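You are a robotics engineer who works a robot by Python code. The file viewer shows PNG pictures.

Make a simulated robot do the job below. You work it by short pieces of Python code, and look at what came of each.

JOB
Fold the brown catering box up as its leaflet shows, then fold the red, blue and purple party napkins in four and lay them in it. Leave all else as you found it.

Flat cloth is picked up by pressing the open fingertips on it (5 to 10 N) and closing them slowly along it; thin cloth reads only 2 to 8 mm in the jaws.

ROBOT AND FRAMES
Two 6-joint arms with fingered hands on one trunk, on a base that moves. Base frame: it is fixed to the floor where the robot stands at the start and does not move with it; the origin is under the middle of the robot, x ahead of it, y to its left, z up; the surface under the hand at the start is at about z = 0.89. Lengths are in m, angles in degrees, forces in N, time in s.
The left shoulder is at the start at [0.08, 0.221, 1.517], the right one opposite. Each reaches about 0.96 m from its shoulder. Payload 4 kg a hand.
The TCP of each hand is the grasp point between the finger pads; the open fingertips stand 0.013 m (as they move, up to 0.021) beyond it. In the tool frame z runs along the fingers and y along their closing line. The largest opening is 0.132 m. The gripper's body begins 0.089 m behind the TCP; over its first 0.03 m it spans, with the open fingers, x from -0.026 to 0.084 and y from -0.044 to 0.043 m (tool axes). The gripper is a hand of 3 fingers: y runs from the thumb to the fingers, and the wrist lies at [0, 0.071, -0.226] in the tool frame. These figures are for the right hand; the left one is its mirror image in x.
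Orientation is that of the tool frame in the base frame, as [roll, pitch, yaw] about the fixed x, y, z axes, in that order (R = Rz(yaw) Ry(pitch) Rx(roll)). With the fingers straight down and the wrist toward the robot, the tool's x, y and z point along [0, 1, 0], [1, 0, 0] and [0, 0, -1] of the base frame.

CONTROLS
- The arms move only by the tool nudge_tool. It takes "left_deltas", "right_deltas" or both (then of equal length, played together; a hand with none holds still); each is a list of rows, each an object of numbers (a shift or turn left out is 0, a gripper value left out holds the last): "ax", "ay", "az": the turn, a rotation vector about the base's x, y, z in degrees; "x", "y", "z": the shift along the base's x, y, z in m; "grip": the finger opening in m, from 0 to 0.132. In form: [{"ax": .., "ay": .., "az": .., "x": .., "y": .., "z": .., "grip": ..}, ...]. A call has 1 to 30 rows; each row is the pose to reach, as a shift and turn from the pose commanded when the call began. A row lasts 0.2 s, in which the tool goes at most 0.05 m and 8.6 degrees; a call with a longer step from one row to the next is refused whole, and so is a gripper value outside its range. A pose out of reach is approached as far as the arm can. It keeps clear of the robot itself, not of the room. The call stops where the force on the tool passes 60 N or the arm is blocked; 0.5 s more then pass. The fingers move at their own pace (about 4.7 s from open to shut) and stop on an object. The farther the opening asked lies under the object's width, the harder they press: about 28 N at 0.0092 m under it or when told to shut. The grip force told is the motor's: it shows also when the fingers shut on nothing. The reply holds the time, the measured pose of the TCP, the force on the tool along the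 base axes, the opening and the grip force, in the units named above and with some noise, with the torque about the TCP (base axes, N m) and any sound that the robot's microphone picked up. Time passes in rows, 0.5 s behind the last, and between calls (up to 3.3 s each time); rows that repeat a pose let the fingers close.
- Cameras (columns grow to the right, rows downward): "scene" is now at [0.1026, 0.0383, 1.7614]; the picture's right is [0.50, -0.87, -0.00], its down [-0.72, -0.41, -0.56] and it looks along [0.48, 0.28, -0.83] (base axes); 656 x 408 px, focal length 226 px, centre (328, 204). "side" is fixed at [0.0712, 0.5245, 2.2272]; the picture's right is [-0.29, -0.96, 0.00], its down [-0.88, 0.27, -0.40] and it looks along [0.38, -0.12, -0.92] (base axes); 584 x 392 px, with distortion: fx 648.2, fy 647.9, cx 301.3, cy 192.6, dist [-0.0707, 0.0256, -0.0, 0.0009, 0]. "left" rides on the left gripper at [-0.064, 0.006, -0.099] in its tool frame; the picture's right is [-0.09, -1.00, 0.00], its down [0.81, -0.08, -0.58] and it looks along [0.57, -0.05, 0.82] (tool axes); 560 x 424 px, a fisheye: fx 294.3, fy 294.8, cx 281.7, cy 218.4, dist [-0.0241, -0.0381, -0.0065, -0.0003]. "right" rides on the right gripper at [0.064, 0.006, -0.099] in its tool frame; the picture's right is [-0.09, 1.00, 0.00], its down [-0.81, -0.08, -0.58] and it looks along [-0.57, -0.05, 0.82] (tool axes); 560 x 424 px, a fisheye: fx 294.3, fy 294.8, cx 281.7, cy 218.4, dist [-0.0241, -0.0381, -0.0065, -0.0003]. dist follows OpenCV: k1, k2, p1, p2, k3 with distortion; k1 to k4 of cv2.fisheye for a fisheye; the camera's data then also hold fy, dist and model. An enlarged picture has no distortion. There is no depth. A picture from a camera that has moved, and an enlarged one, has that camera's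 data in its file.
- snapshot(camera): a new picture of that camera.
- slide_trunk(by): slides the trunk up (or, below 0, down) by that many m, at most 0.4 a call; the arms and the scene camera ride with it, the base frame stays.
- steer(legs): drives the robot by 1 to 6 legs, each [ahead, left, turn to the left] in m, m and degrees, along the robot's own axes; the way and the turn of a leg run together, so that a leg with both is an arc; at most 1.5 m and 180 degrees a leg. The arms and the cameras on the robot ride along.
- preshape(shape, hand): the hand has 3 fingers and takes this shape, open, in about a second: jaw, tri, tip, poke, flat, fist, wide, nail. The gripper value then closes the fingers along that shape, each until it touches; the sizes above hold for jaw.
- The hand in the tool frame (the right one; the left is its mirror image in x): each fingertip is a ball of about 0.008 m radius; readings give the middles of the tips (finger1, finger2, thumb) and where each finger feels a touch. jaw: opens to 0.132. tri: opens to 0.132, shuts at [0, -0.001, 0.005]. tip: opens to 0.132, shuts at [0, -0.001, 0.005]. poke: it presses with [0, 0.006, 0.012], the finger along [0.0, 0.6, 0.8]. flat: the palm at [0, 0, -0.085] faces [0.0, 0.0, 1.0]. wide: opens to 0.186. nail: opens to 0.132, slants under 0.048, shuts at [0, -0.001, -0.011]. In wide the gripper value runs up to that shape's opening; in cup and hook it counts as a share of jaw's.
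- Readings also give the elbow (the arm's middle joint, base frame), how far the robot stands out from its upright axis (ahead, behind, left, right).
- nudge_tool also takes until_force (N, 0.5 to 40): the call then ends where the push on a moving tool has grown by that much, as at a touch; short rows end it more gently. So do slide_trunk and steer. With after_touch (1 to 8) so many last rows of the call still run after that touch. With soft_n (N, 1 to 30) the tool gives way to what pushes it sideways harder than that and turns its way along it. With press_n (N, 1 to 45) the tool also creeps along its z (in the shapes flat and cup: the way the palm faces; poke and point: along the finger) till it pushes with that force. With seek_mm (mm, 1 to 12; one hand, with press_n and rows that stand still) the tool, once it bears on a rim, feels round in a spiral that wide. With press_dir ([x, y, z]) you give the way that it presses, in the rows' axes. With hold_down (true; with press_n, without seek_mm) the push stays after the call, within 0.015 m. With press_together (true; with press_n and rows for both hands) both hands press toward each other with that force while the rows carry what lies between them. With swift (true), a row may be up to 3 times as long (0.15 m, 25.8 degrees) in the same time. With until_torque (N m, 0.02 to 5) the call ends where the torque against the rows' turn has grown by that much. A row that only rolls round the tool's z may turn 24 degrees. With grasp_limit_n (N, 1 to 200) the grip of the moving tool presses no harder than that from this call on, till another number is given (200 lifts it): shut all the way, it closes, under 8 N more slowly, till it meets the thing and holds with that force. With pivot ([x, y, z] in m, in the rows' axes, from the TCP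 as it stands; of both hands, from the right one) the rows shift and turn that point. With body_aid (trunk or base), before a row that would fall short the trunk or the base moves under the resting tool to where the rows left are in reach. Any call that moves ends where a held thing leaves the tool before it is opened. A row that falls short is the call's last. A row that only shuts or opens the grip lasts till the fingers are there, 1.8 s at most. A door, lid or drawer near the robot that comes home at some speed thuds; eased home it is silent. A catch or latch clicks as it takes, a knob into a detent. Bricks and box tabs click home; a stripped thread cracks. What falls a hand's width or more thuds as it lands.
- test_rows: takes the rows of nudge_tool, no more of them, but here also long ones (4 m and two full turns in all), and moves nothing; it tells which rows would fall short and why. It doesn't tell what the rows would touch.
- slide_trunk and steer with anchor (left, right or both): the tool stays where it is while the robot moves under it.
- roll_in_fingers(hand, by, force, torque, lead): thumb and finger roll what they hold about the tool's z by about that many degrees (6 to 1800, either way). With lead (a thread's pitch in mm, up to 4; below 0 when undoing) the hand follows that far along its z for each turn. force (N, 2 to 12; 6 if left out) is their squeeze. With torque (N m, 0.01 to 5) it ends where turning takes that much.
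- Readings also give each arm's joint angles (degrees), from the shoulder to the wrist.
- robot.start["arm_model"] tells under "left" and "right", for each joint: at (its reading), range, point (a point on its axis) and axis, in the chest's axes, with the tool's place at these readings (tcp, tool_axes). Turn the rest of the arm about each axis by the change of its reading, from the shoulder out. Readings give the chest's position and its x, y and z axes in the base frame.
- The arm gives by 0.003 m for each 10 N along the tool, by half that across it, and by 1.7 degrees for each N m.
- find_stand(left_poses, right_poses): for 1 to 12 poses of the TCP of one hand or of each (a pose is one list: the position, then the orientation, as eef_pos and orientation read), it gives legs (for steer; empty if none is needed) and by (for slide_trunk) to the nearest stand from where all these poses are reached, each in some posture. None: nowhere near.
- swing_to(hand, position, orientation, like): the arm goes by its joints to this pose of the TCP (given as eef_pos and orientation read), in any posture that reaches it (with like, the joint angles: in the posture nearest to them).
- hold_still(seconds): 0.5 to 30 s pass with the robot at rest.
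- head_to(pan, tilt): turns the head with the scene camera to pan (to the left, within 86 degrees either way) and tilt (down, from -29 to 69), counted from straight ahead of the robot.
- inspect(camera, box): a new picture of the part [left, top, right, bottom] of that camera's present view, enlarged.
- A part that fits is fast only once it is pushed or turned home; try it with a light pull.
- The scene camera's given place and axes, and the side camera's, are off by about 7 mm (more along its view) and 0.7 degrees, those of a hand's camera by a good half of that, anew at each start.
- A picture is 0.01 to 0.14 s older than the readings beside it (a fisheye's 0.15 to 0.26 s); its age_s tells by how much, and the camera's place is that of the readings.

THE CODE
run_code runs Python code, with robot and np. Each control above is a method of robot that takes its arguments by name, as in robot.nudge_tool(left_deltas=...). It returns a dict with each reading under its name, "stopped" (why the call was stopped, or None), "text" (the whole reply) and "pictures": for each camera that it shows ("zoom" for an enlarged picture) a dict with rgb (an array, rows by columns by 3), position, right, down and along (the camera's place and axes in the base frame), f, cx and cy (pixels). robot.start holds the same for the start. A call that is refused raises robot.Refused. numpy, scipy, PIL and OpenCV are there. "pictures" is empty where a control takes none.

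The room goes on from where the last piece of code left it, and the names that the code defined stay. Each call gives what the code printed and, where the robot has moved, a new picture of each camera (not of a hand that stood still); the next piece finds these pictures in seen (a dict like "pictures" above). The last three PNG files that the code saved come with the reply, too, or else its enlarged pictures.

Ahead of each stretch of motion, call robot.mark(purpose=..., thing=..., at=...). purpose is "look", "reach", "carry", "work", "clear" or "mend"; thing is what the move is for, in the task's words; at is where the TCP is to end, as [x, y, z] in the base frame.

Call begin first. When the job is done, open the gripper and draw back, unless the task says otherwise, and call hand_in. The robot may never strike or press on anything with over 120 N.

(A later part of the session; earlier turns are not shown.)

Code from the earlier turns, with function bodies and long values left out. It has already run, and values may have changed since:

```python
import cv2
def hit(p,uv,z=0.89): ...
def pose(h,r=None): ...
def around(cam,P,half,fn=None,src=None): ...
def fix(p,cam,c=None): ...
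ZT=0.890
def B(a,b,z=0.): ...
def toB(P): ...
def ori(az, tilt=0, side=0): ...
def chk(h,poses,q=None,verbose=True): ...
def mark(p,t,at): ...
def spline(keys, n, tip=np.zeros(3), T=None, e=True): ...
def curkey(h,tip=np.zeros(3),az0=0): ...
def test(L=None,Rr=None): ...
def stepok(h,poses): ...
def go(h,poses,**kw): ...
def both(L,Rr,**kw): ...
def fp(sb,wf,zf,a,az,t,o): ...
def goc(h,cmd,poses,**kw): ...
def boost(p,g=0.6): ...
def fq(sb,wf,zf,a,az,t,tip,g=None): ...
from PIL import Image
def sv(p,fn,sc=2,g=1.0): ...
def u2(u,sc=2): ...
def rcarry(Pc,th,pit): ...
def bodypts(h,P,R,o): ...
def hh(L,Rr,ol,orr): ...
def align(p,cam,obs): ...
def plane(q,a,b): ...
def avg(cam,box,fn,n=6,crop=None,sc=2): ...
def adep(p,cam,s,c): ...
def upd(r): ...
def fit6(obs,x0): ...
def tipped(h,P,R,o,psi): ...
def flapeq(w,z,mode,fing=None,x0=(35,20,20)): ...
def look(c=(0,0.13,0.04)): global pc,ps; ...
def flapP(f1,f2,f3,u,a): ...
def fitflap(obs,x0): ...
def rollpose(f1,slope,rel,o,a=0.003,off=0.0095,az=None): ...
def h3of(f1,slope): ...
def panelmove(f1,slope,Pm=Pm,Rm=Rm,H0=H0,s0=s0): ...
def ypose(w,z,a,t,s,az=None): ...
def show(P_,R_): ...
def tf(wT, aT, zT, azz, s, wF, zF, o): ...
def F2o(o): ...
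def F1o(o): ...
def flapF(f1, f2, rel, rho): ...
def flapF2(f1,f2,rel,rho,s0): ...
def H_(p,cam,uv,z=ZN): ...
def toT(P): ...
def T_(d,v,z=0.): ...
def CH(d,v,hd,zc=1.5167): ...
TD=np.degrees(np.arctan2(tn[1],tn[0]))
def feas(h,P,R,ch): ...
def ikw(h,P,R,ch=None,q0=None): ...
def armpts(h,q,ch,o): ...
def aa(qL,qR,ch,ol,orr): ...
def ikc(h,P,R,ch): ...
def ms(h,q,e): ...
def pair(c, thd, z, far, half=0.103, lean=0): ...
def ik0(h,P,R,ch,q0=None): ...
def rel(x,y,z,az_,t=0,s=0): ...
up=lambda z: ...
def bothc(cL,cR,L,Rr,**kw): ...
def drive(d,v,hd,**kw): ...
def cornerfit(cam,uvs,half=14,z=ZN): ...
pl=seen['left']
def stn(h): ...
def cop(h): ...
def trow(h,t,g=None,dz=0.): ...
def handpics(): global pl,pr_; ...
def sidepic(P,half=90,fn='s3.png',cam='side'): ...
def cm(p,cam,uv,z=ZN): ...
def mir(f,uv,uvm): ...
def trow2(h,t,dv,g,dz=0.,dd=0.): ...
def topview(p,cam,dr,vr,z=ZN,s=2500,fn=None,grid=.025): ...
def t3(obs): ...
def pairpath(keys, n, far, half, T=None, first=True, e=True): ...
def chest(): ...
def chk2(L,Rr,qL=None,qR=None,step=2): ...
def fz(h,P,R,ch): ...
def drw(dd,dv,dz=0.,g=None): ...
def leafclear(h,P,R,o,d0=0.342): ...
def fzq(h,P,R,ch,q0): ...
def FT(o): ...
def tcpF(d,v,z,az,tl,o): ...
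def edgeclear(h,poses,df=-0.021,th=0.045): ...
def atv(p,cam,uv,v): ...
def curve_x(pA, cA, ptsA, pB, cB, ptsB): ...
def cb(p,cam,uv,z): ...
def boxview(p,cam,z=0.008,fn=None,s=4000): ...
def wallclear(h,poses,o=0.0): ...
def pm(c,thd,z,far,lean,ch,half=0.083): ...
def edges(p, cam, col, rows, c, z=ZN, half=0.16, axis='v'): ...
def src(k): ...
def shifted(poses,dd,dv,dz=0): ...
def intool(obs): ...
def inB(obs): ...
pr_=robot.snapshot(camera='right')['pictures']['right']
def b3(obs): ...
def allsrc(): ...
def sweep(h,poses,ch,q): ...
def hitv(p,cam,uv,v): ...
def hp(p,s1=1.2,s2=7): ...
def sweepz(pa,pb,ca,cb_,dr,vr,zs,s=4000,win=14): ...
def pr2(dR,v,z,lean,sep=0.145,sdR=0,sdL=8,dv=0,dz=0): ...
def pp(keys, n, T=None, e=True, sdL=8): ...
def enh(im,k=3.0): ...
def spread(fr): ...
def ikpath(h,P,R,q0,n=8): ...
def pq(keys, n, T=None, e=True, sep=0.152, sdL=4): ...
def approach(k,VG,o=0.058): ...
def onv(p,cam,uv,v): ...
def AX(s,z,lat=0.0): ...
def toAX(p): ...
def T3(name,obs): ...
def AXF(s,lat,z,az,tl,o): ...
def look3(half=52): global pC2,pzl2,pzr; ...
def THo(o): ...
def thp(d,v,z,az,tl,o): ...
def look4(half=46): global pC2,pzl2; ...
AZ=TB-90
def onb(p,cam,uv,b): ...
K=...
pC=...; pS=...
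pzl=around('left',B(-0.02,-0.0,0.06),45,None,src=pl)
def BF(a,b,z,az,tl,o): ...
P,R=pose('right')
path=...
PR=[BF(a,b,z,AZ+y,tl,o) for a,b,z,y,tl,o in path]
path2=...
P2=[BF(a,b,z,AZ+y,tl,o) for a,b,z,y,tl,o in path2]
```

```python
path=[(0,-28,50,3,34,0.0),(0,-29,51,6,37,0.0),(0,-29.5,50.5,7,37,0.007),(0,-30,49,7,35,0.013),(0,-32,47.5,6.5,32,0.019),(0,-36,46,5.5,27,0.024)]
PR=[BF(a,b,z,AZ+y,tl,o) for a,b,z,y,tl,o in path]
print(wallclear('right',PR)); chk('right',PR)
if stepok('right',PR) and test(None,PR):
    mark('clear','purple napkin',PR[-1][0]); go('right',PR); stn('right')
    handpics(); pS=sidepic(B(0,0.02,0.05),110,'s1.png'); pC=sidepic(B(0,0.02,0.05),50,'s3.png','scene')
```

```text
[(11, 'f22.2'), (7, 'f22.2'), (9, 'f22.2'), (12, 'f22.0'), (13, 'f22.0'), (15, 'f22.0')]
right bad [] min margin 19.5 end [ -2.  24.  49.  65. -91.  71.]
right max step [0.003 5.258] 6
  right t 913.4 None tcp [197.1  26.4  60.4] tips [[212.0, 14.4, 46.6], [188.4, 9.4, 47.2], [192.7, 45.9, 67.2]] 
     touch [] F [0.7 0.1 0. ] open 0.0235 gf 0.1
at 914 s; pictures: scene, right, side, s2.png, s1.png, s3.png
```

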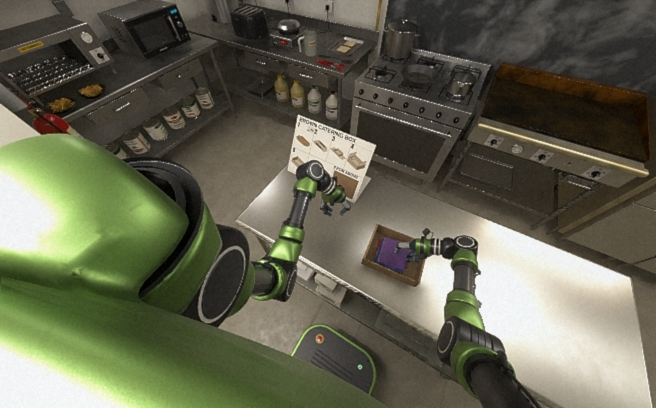

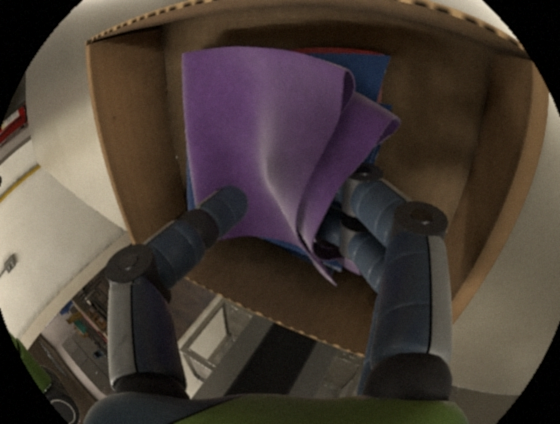

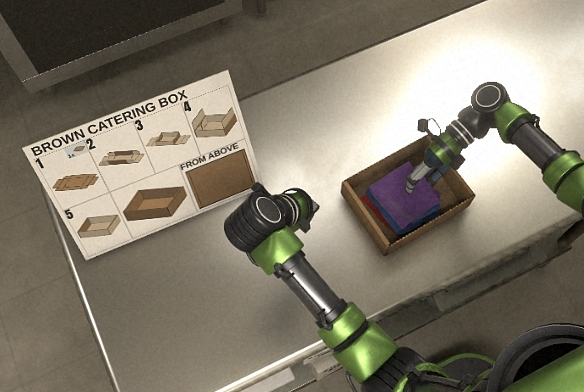

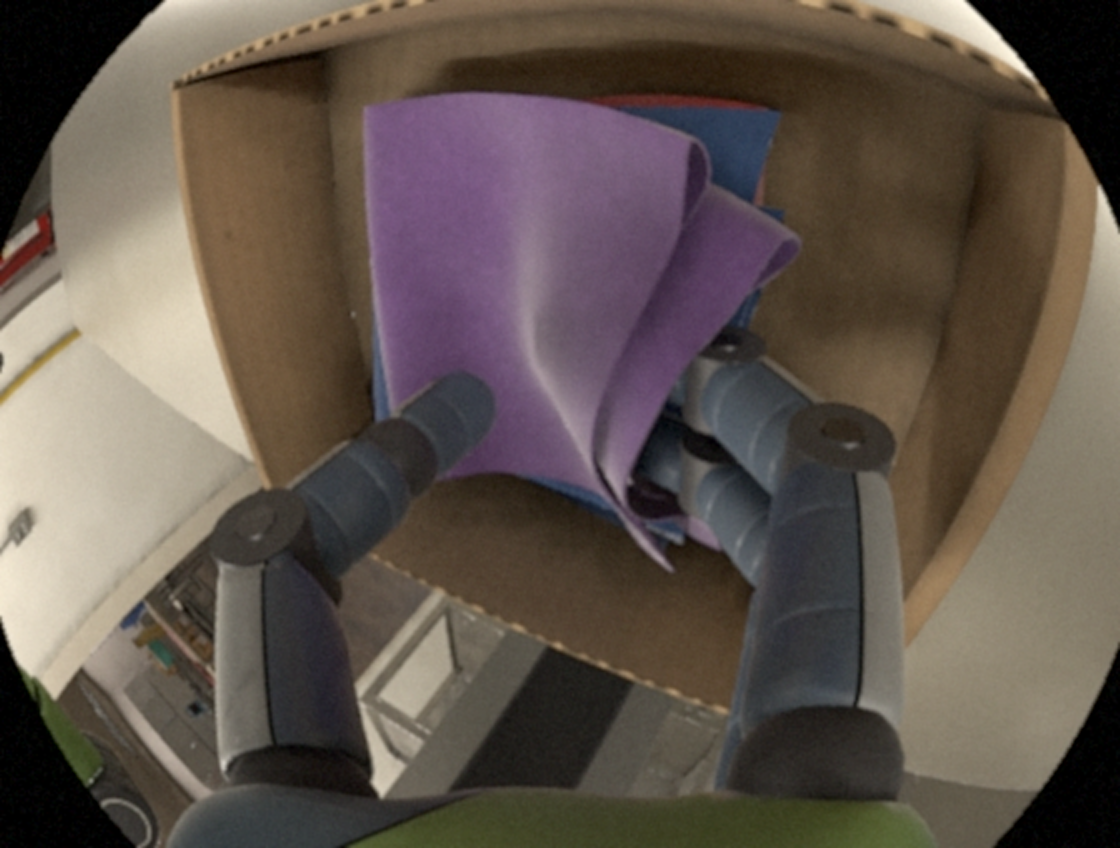

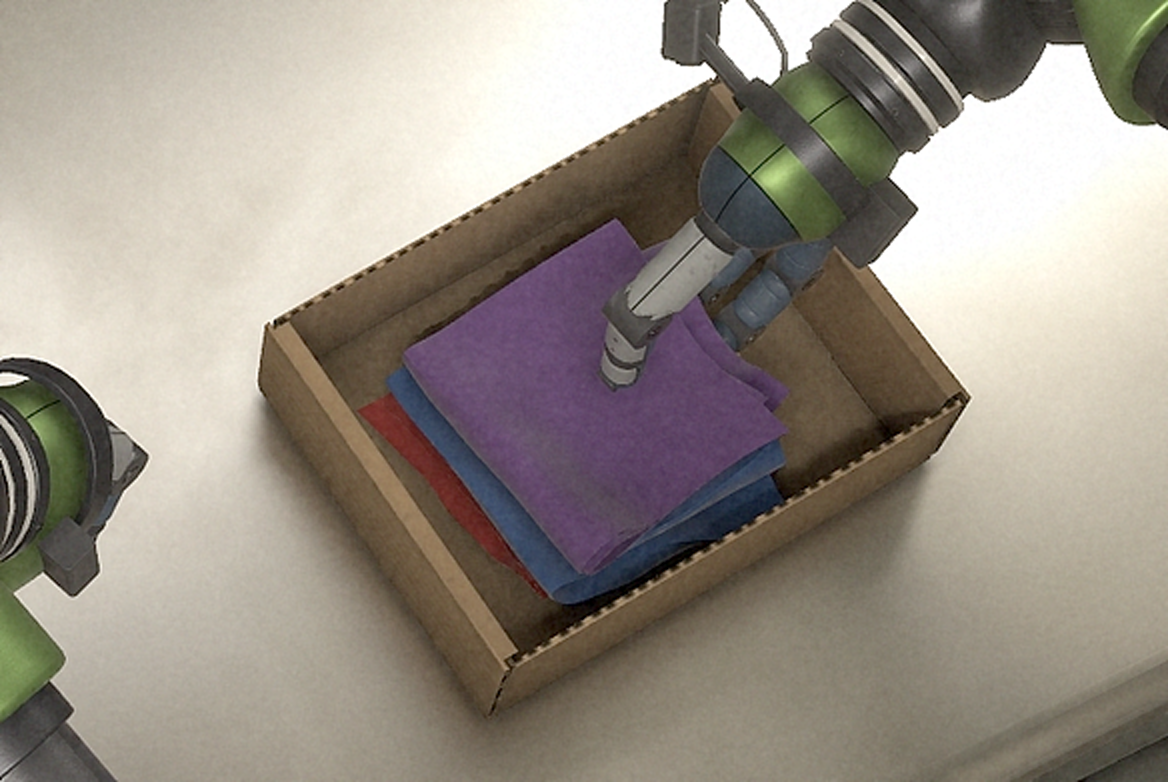

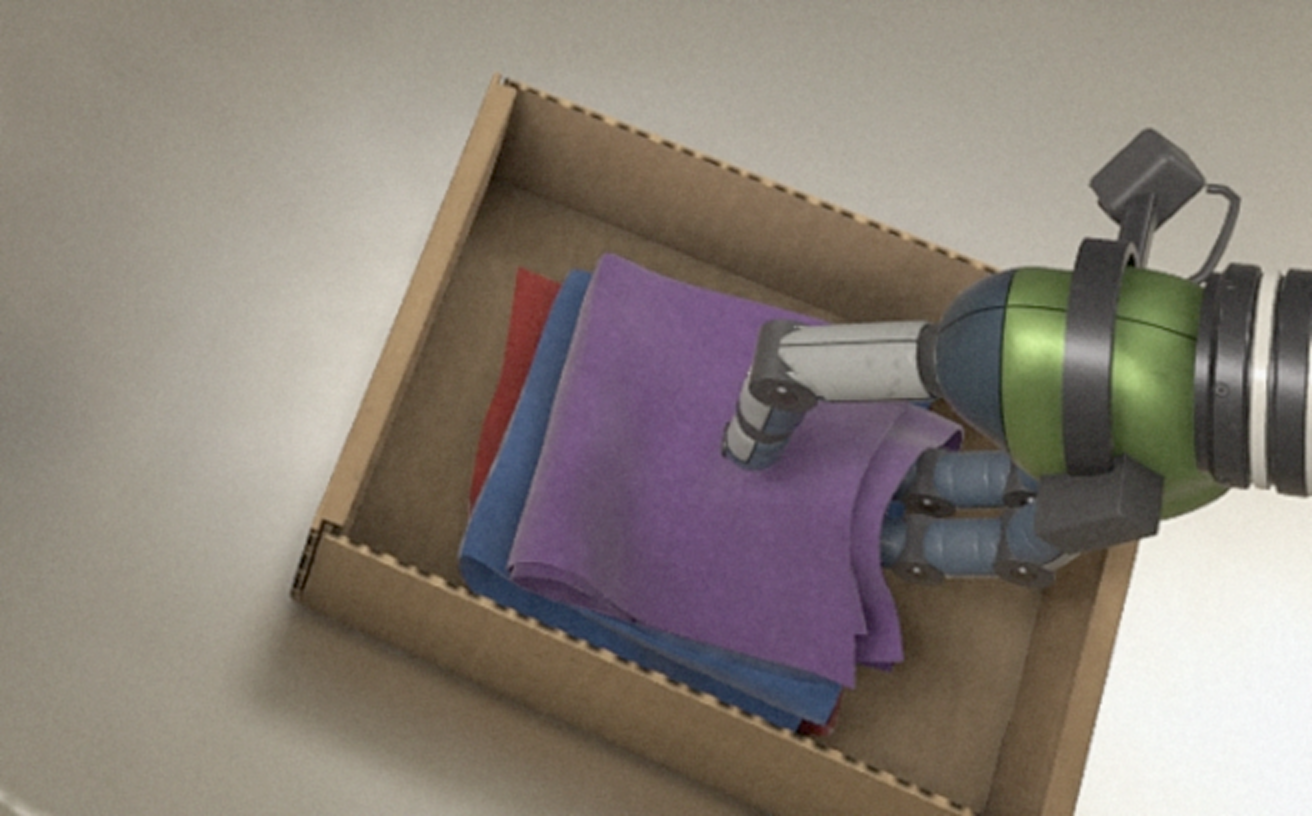

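```python
path2=[(0,-43,44,4.5,21,0.024),(0,-52,43,3,15,0.024),(0,-61,43,1.5,9,0.024),(0,-69,45,0,3,0.024),(0,-74,51,0,-1,0.024),(0,-76,64,0,-2,0.024),(0,-76,84,0,-1,0.024),(0,-76,110,0,1,0.024),(0,-77,135,0,3,0.024),(0,-78,152,0,4,0.024)]
P2=[BF(a,b,z,AZ+y,tl,o) for a,b,z,y,tl,o in path2]
wc=wallclear('right',P2); print(wc); chk('right',P2)
if min(c[0] for c in wc)>=4 and stepok('right',P2) and test(None,P2):
    mark('clear','purple napkin',P2[-1][0]); go('right',P2); stn('right')
    handpics(); pS=sidepic(B(0,0.0,0.05),100,'s1.png'); pC=sidepic(B(0,0.0,0.05),46,'s3.png','scene')
```

```text
[(13, 'f22.0'), (11, 'f21.8'), (9, 'f21.6'), (7, 'f11.4'), (7, 'f11.0'), (12, 'f10.8'), (24, 'f10.2'), (42, 'f10.0'), (64, 'f10.0'), (80, 'f10.0')]
right bad [] min margin 17.2 end [ -7.  17.  85.  45. -98.  99.]
right max step [0.027 6.375] 10
  right t 916.1 None tcp [202.7 -11.8 157.6] tips [[216.9, -29.5, 150.9], [192.8, -32.0, 151.3], [200.0, 9.1, 155.9]] 
     touch [] F [ 0.2  0.2 -0.8] open 0.0238 gf 0.1
at 916 s; pictures: scene, right, side, s2.png, s1.png, s3.png
```

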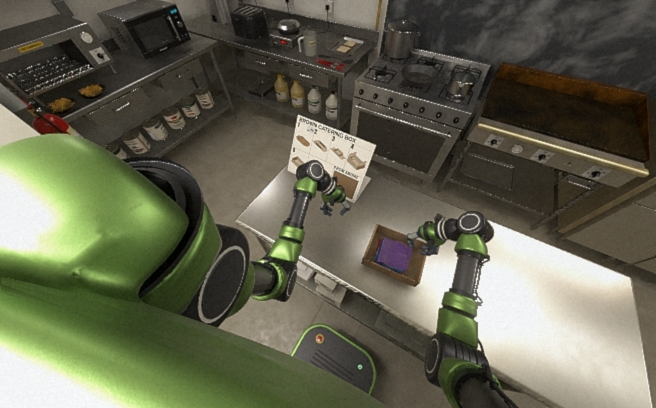

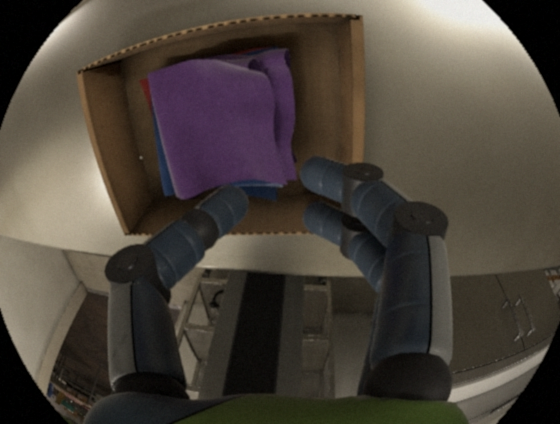

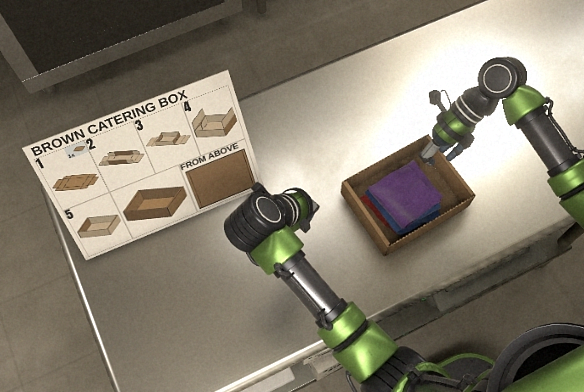

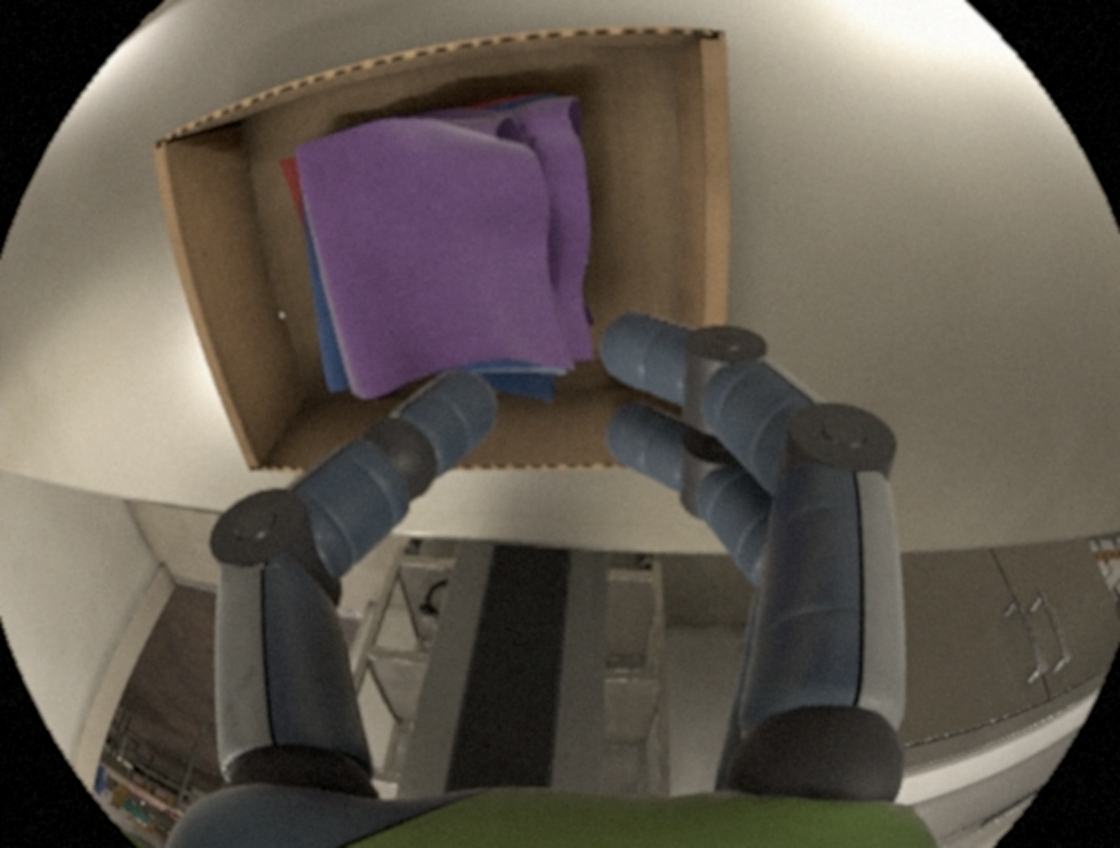

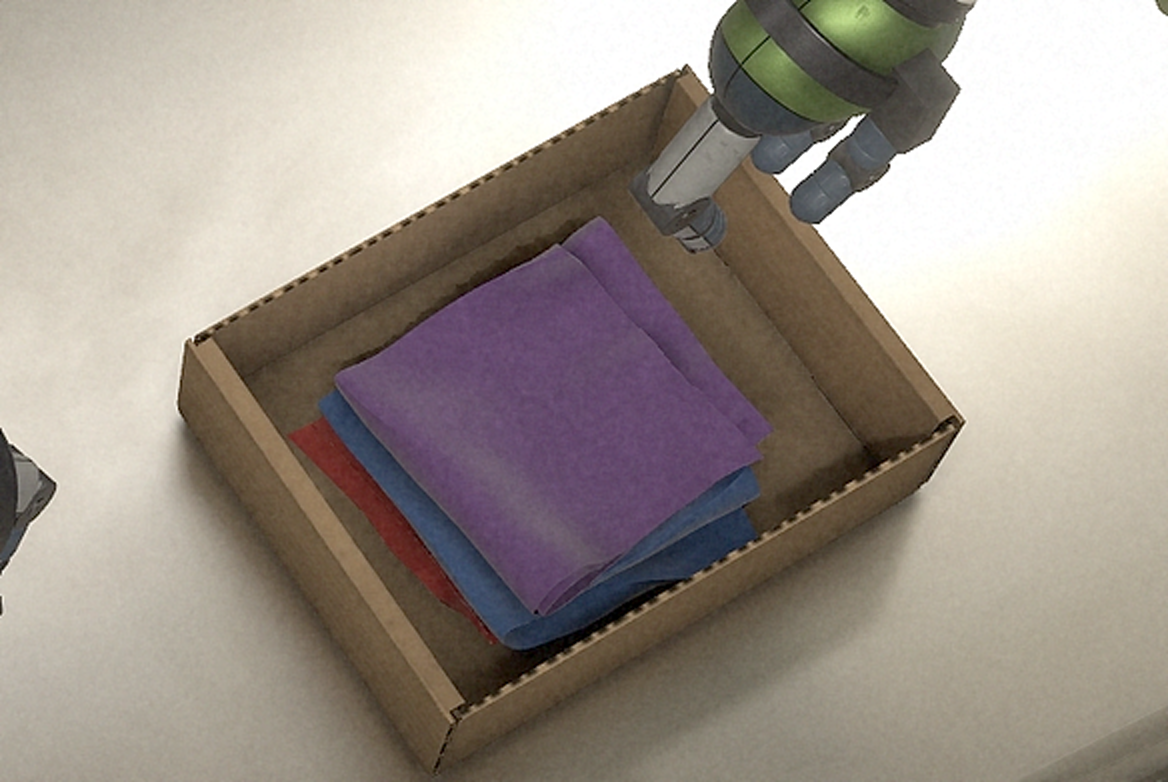

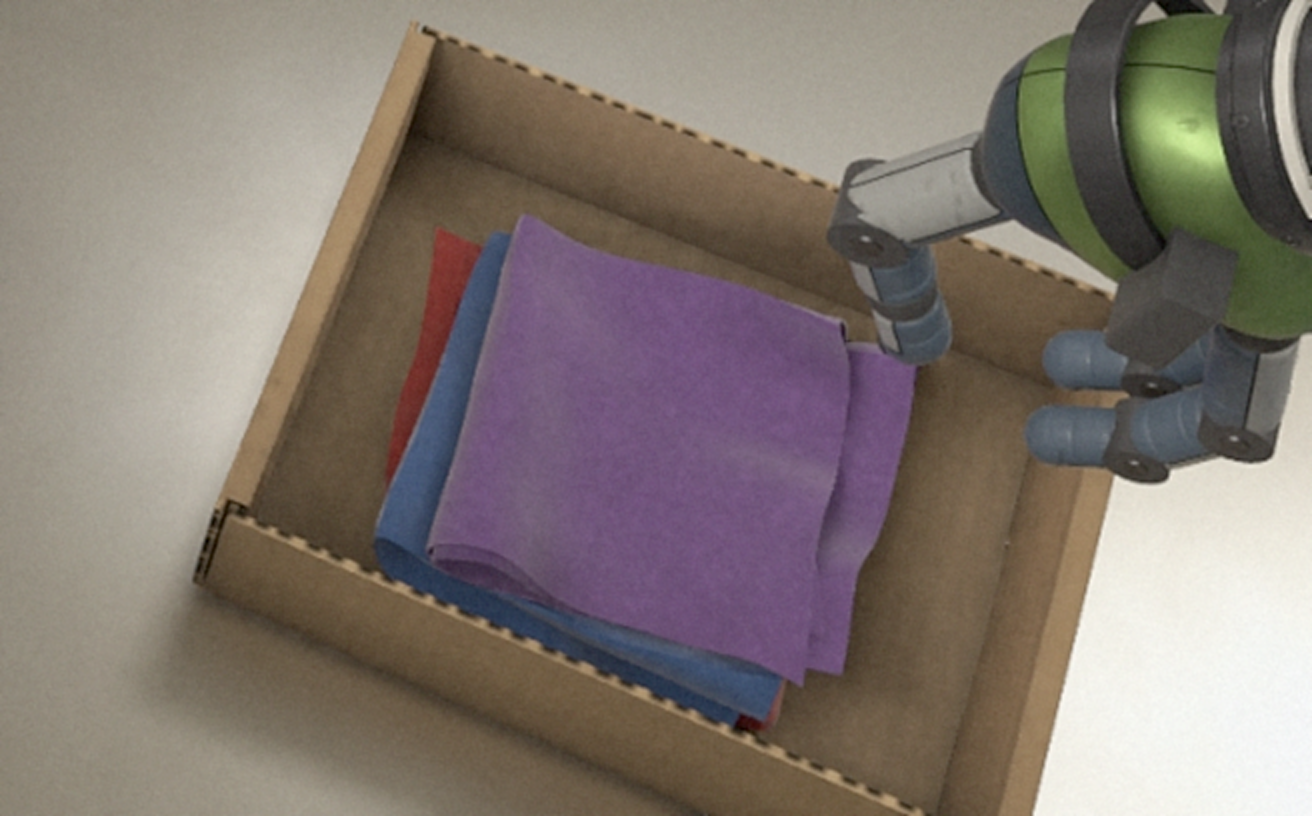

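```python
print('near left',b3([(pS,'side',(540,614)),(pC,'scene',(428,552)),(pr_,'right',(358,397))]))
print('far left',b3([(pS,'side',(335,378)),(pC,'scene',(524,215)),(pr_,'right',(297,147))]))
print('near right top',b3([(pS,'side',(763,459)),(pC,'scene',(803,686)),(pr_,'right',(573,369))]))
print('near right lower',b3([(pS,'side',(770,433)),(pC,'scene',(843,674)),(pr_,'right',(592,360))]))
print('far right top',b3([(pS,'side',(560,243)),(pC,'scene',(843,322)),(pr_,'right',(508,118))]))
print('far right lower',b3([(pS,'side',(598,217)),(pr_,'right',(573,97))]))
ps=robot.snapshot(camera='side')['pictures']['side']
s0=robot.start['pictures']['side']
Image.fromarray(np.vstack([cv2.resize(boost(s0,0.8),None,fx=1.8,fy=1.8,interpolation=cv2.INTER_CUBIC),cv2.resize(boost(ps,0.8),None,fx=1.8,fy=1.8,interpolation=cv2.INTER_CUBIC)])).save('s1.png')
pzr=robot.inspect(camera='right',box=[130,30,320,215])['pictures']['zoom']
Image.fromarray(cv2.resize(boost(pzr,0.6),None,fx=2,fy=2,interpolation=cv2.INTER_CUBIC)).save('s2.png')
pzl=around('left',B(0.0,0.0,0.04),70,None,src=pl)
Image.fromarray(cv2.resize(boost(pzl,0.7),None,fx=2,fy=2,interpolation=cv2.INTER_CUBIC)).save('s3.png')
```

```text
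near left (array([-63.4,  54.2,  36.6]), [[2.6, -0.3], [2.1, 4.4], [-3.9, -2.0]])
far left (array([60.7, 61.1, 22.8]), [[1.5, -1.2], [-1.8, 1.8], [-1.0, -1.1]])
near right top (array([-55.7, -53.5,  36.5]), [[1.8, -1.3], [-1.6, 0.3], [-0.9, -0.7]])
near right lower (array([-49.4, -61.9,  39.8]), [[4.4, -2.6], [-3.8, 0.6], [-2.2, -1.7]])
far right top (array([ 56.4, -37.7,  41.7]), [[0.7, 0.4], [3.5, 3.3], [-4.0, -1.7]])
far right lower (array([ 61.7, -62.6,  28.6]), [[1.8, 0.9], [-1.3, -1.4]])
at 916 s; pictures: s1.png, s2.png, s3.png
```

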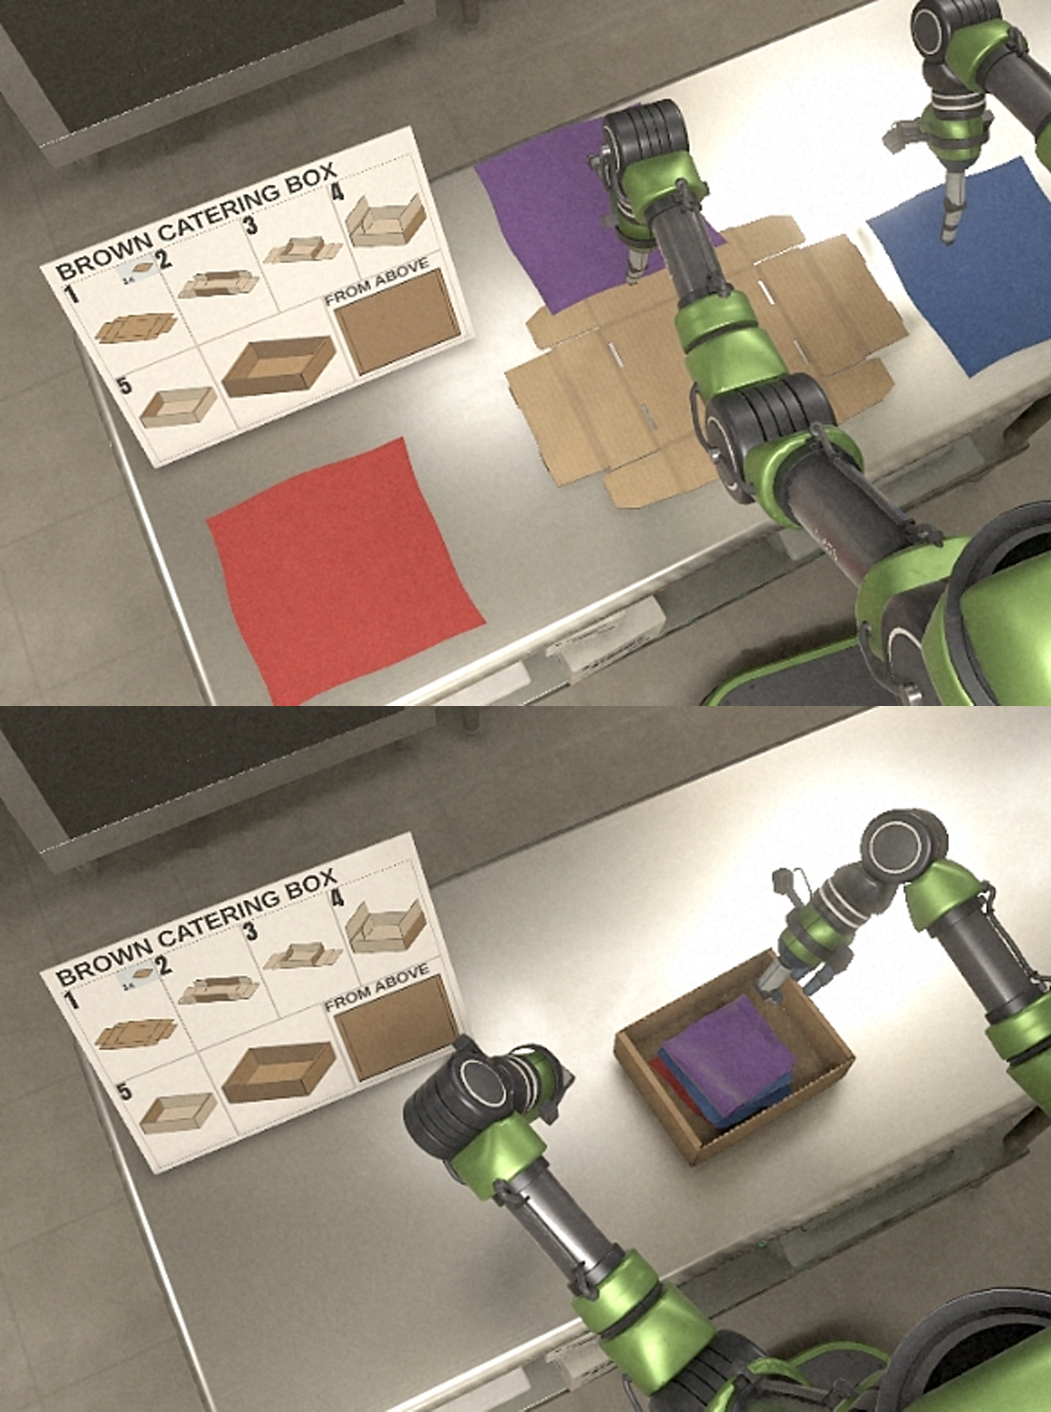

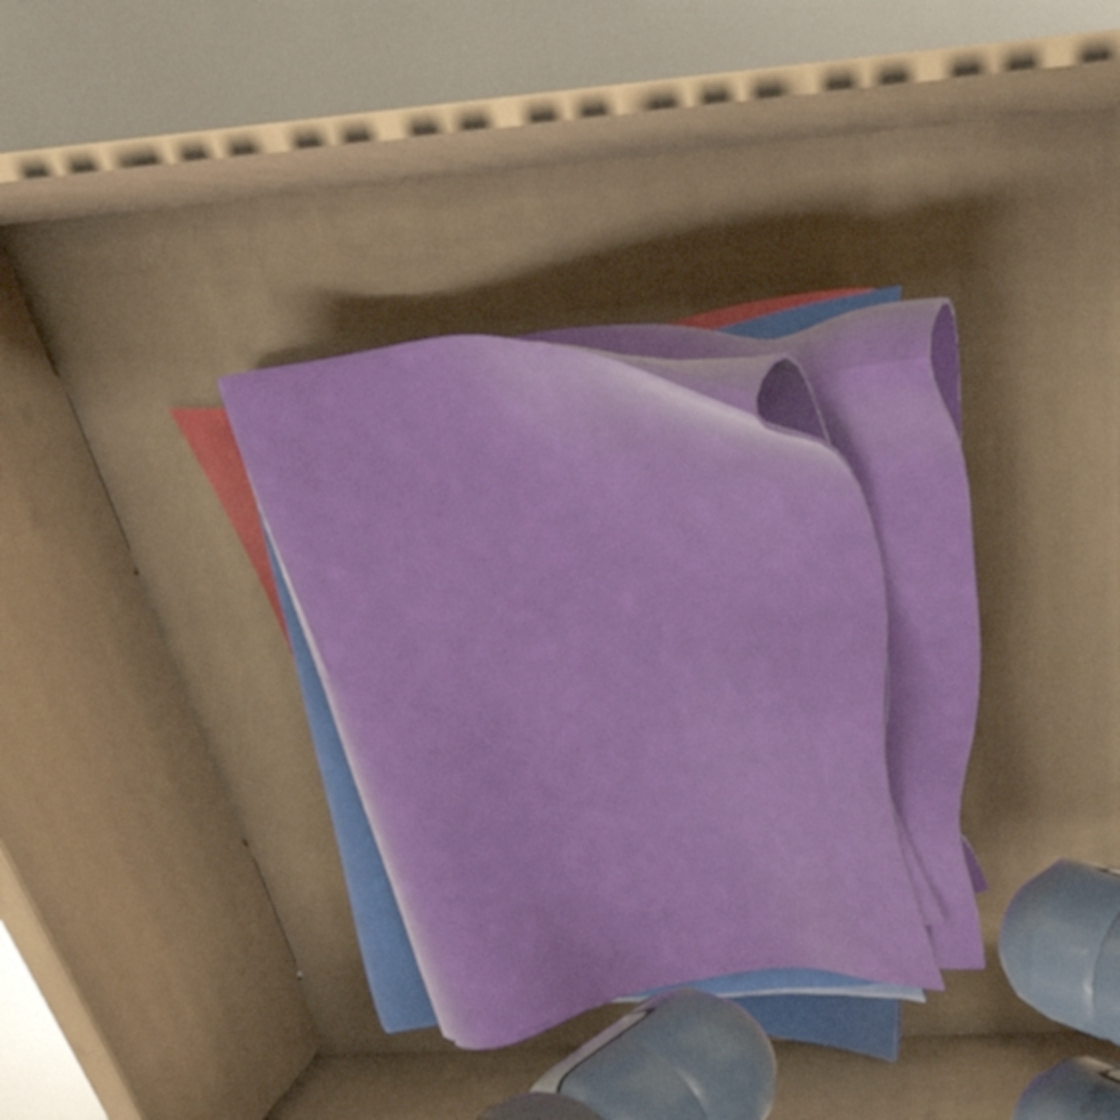

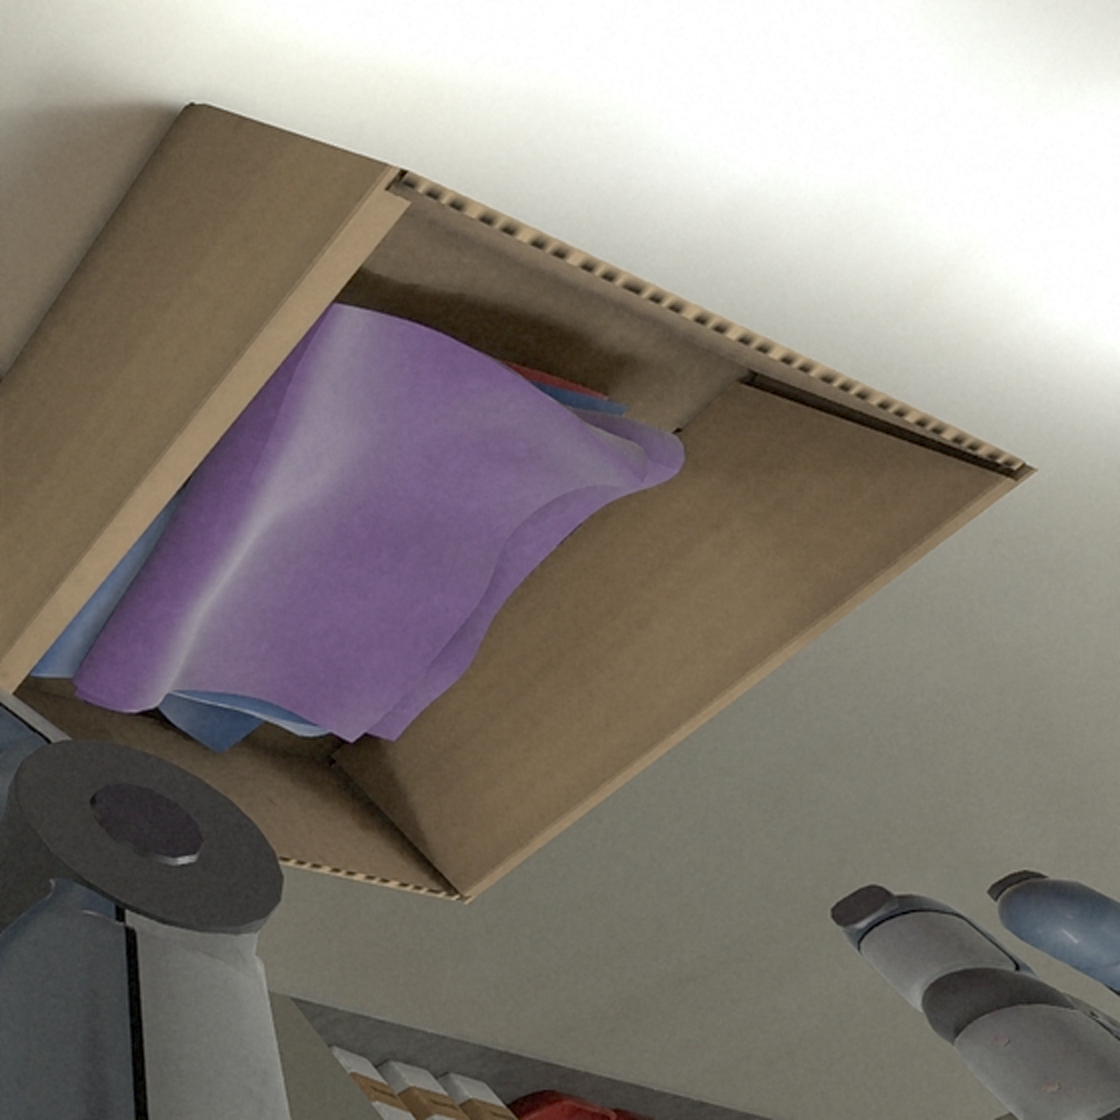

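```python
print('bottom corner',[ (1000*toB(hit(fix(pzr,'right'),u2((985,890)),ZT+z))).round(0).tolist() for z in (0.02,0.028,0.035)])
kr=curkey('right',az0=AZ); kl=curkey('left',az0=TD+90); print(kr[1:],kl[1:],1000*toT(kl[0]))
n=12
RR=spline([kr,(T_(0.17,-0.11,0.205),AZ-14,6,0,None),(T_(0.10,-0.21,0.23),AZ-30,8,0,None)],n,T=[0,1,2])
LL=spline([kl,(T_(0.10,0.315,0.23),kl[1],kl[2],kl[3],None)],n,T=[0,1])
RR=[(P,R,0.024+(0.09-0.024)*(i+1)/n) for i,(P,R,g) in enumerate(RR)]
LL=[(P,R,0.03+(0.09-0.03)*(i+1)/n) for i,(P,R,g) in enumerate(LL)]
print(stepok('right',RR),stepok('left',LL)); QR=chk('right',RR); QL=chk('left',LL); print(test(LL,RR))
```

```text
bottom corner [[-43.0, -64.0, 20.0], [-39.0, -64.0, 28.0], [-36.0, -65.0, 35.0]]
(np.float64(-75.5795481461099), np.float64(3.899946457048847), np.float64(0.3006963160816725), None) (np.float64(118.81820138827761), np.float64(5.199968232552078), np.float64(0.20082651515592323), None) [179.2275 325.2646 160.2   ]
right max step [0.025 3.305] 12
left max step [0.011 0.   ] 12
True True
right bad [] min margin 7.1 end [  24.    1.  117.   51. -108.  112.]
left bad [] min margin 6.0 end [  18.    1.  117.   49. -109.  113.]
True
at 916 s; pictures: scene, side
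```

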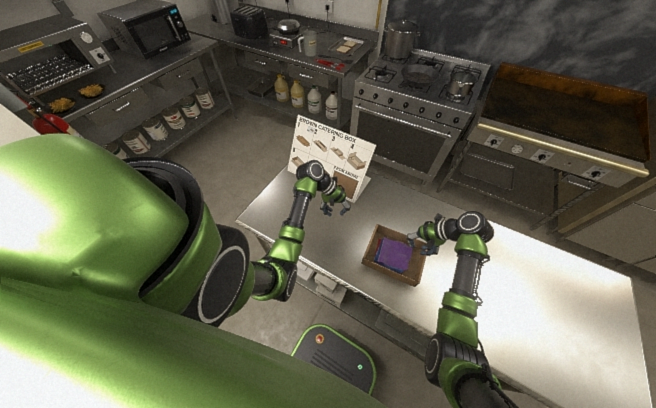

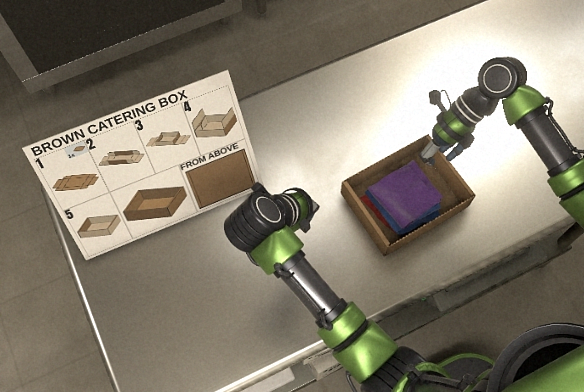

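```python
mark('clear','brown catering box',RR[-1][0])
r=both(LL,RR); stn('right'); stn('left')
pS=sidepic(B(0,0.0,0.04),100,'s1.png'); pC=sidepic(B(0,0.0,0.04),44,'s3.png','scene')
```

```text
right t 919.0 None tcp [ 100.2 -210.1  230.1] tips [[90.4, -262.3, 217.3], [68.6, -251.9, 217.6], [122.1, -161.4, 233.8]] 
     touch [] F [ 0.3  0.4 -0.2] open 0.0905 gf 0.0
  left t 919.0 None tcp [ 99.8 314.5 229.9] tips [[92.9, 367.4, 220.5], [70.2, 358.4, 220.6], [118.0, 263.9, 230.9]] 
     touch [] F [ 1.3 -1.7  1.9] open 0.0896 gf 0.1
at 919 s; pictures: scene, right, left, side, s1.png, s3.png
```

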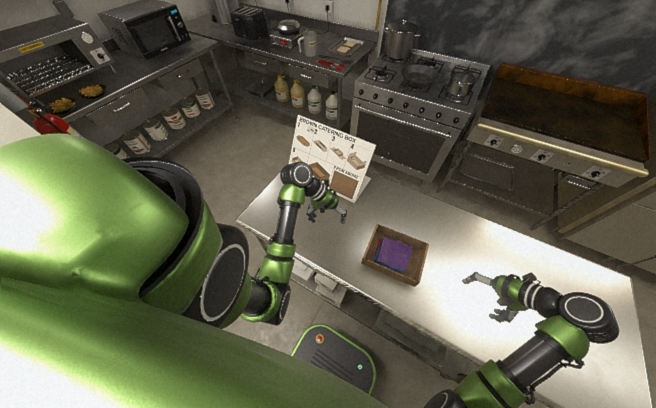

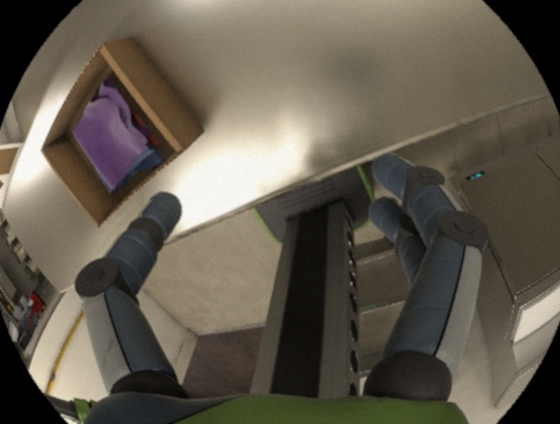

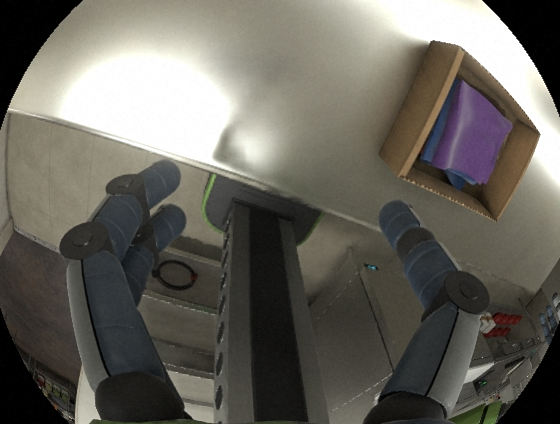

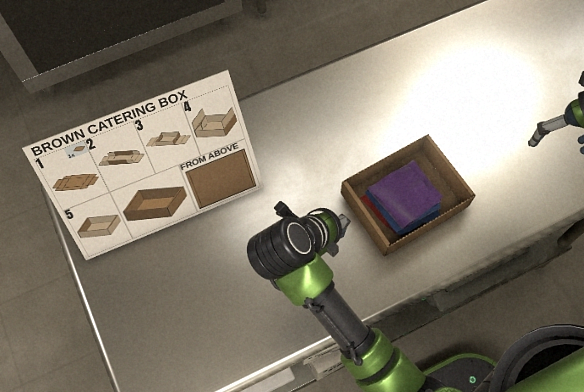

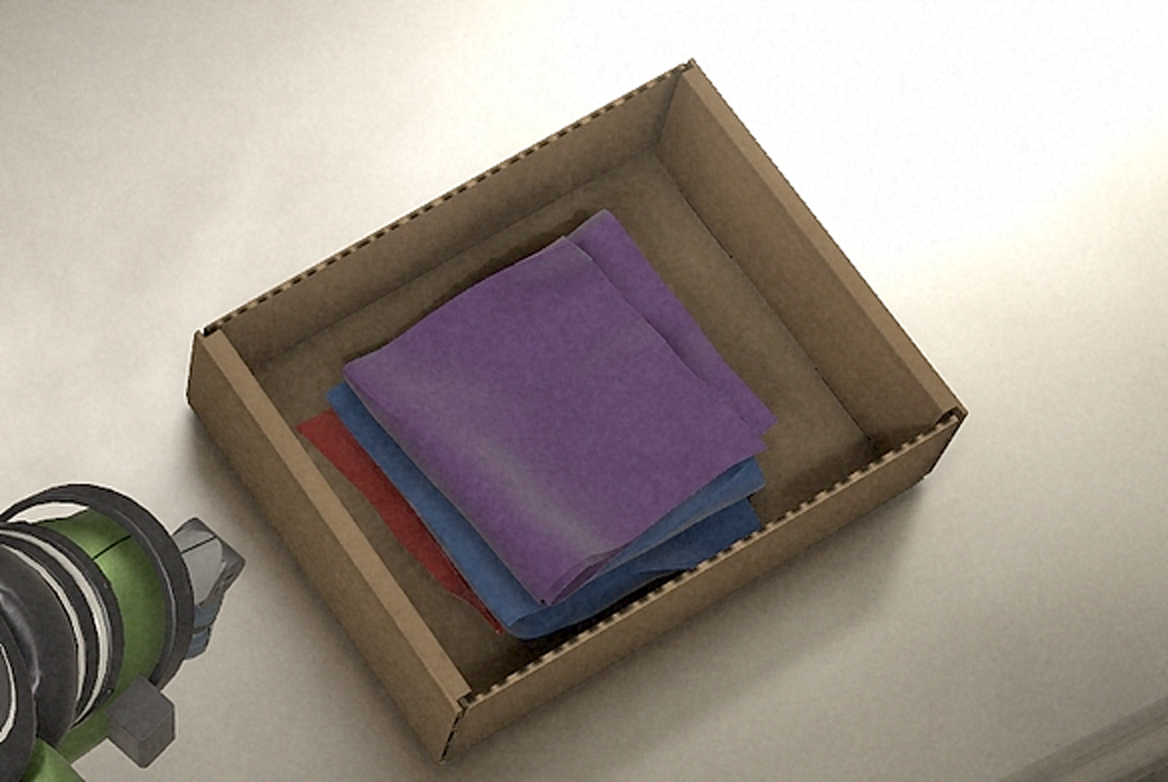

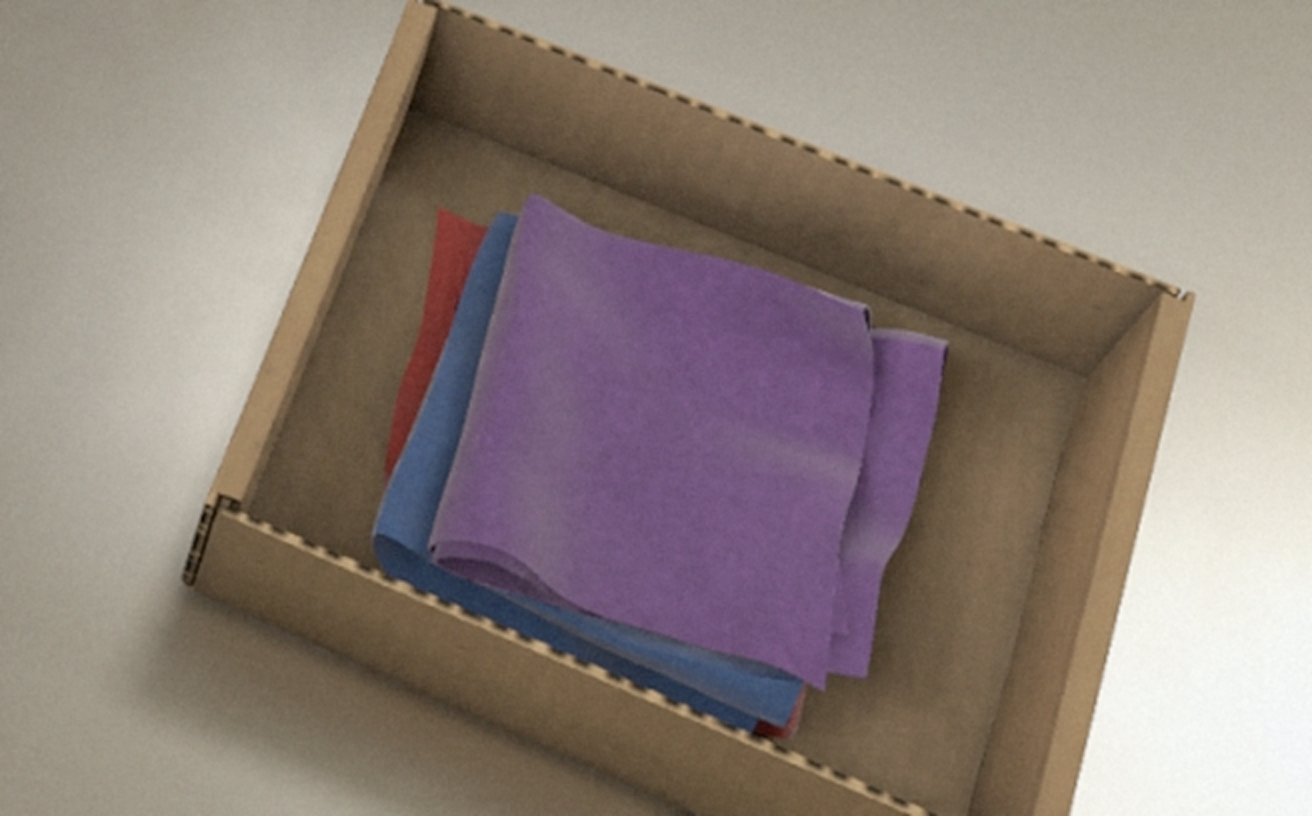

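Request:
hand_in()

```text
Handed in.
```

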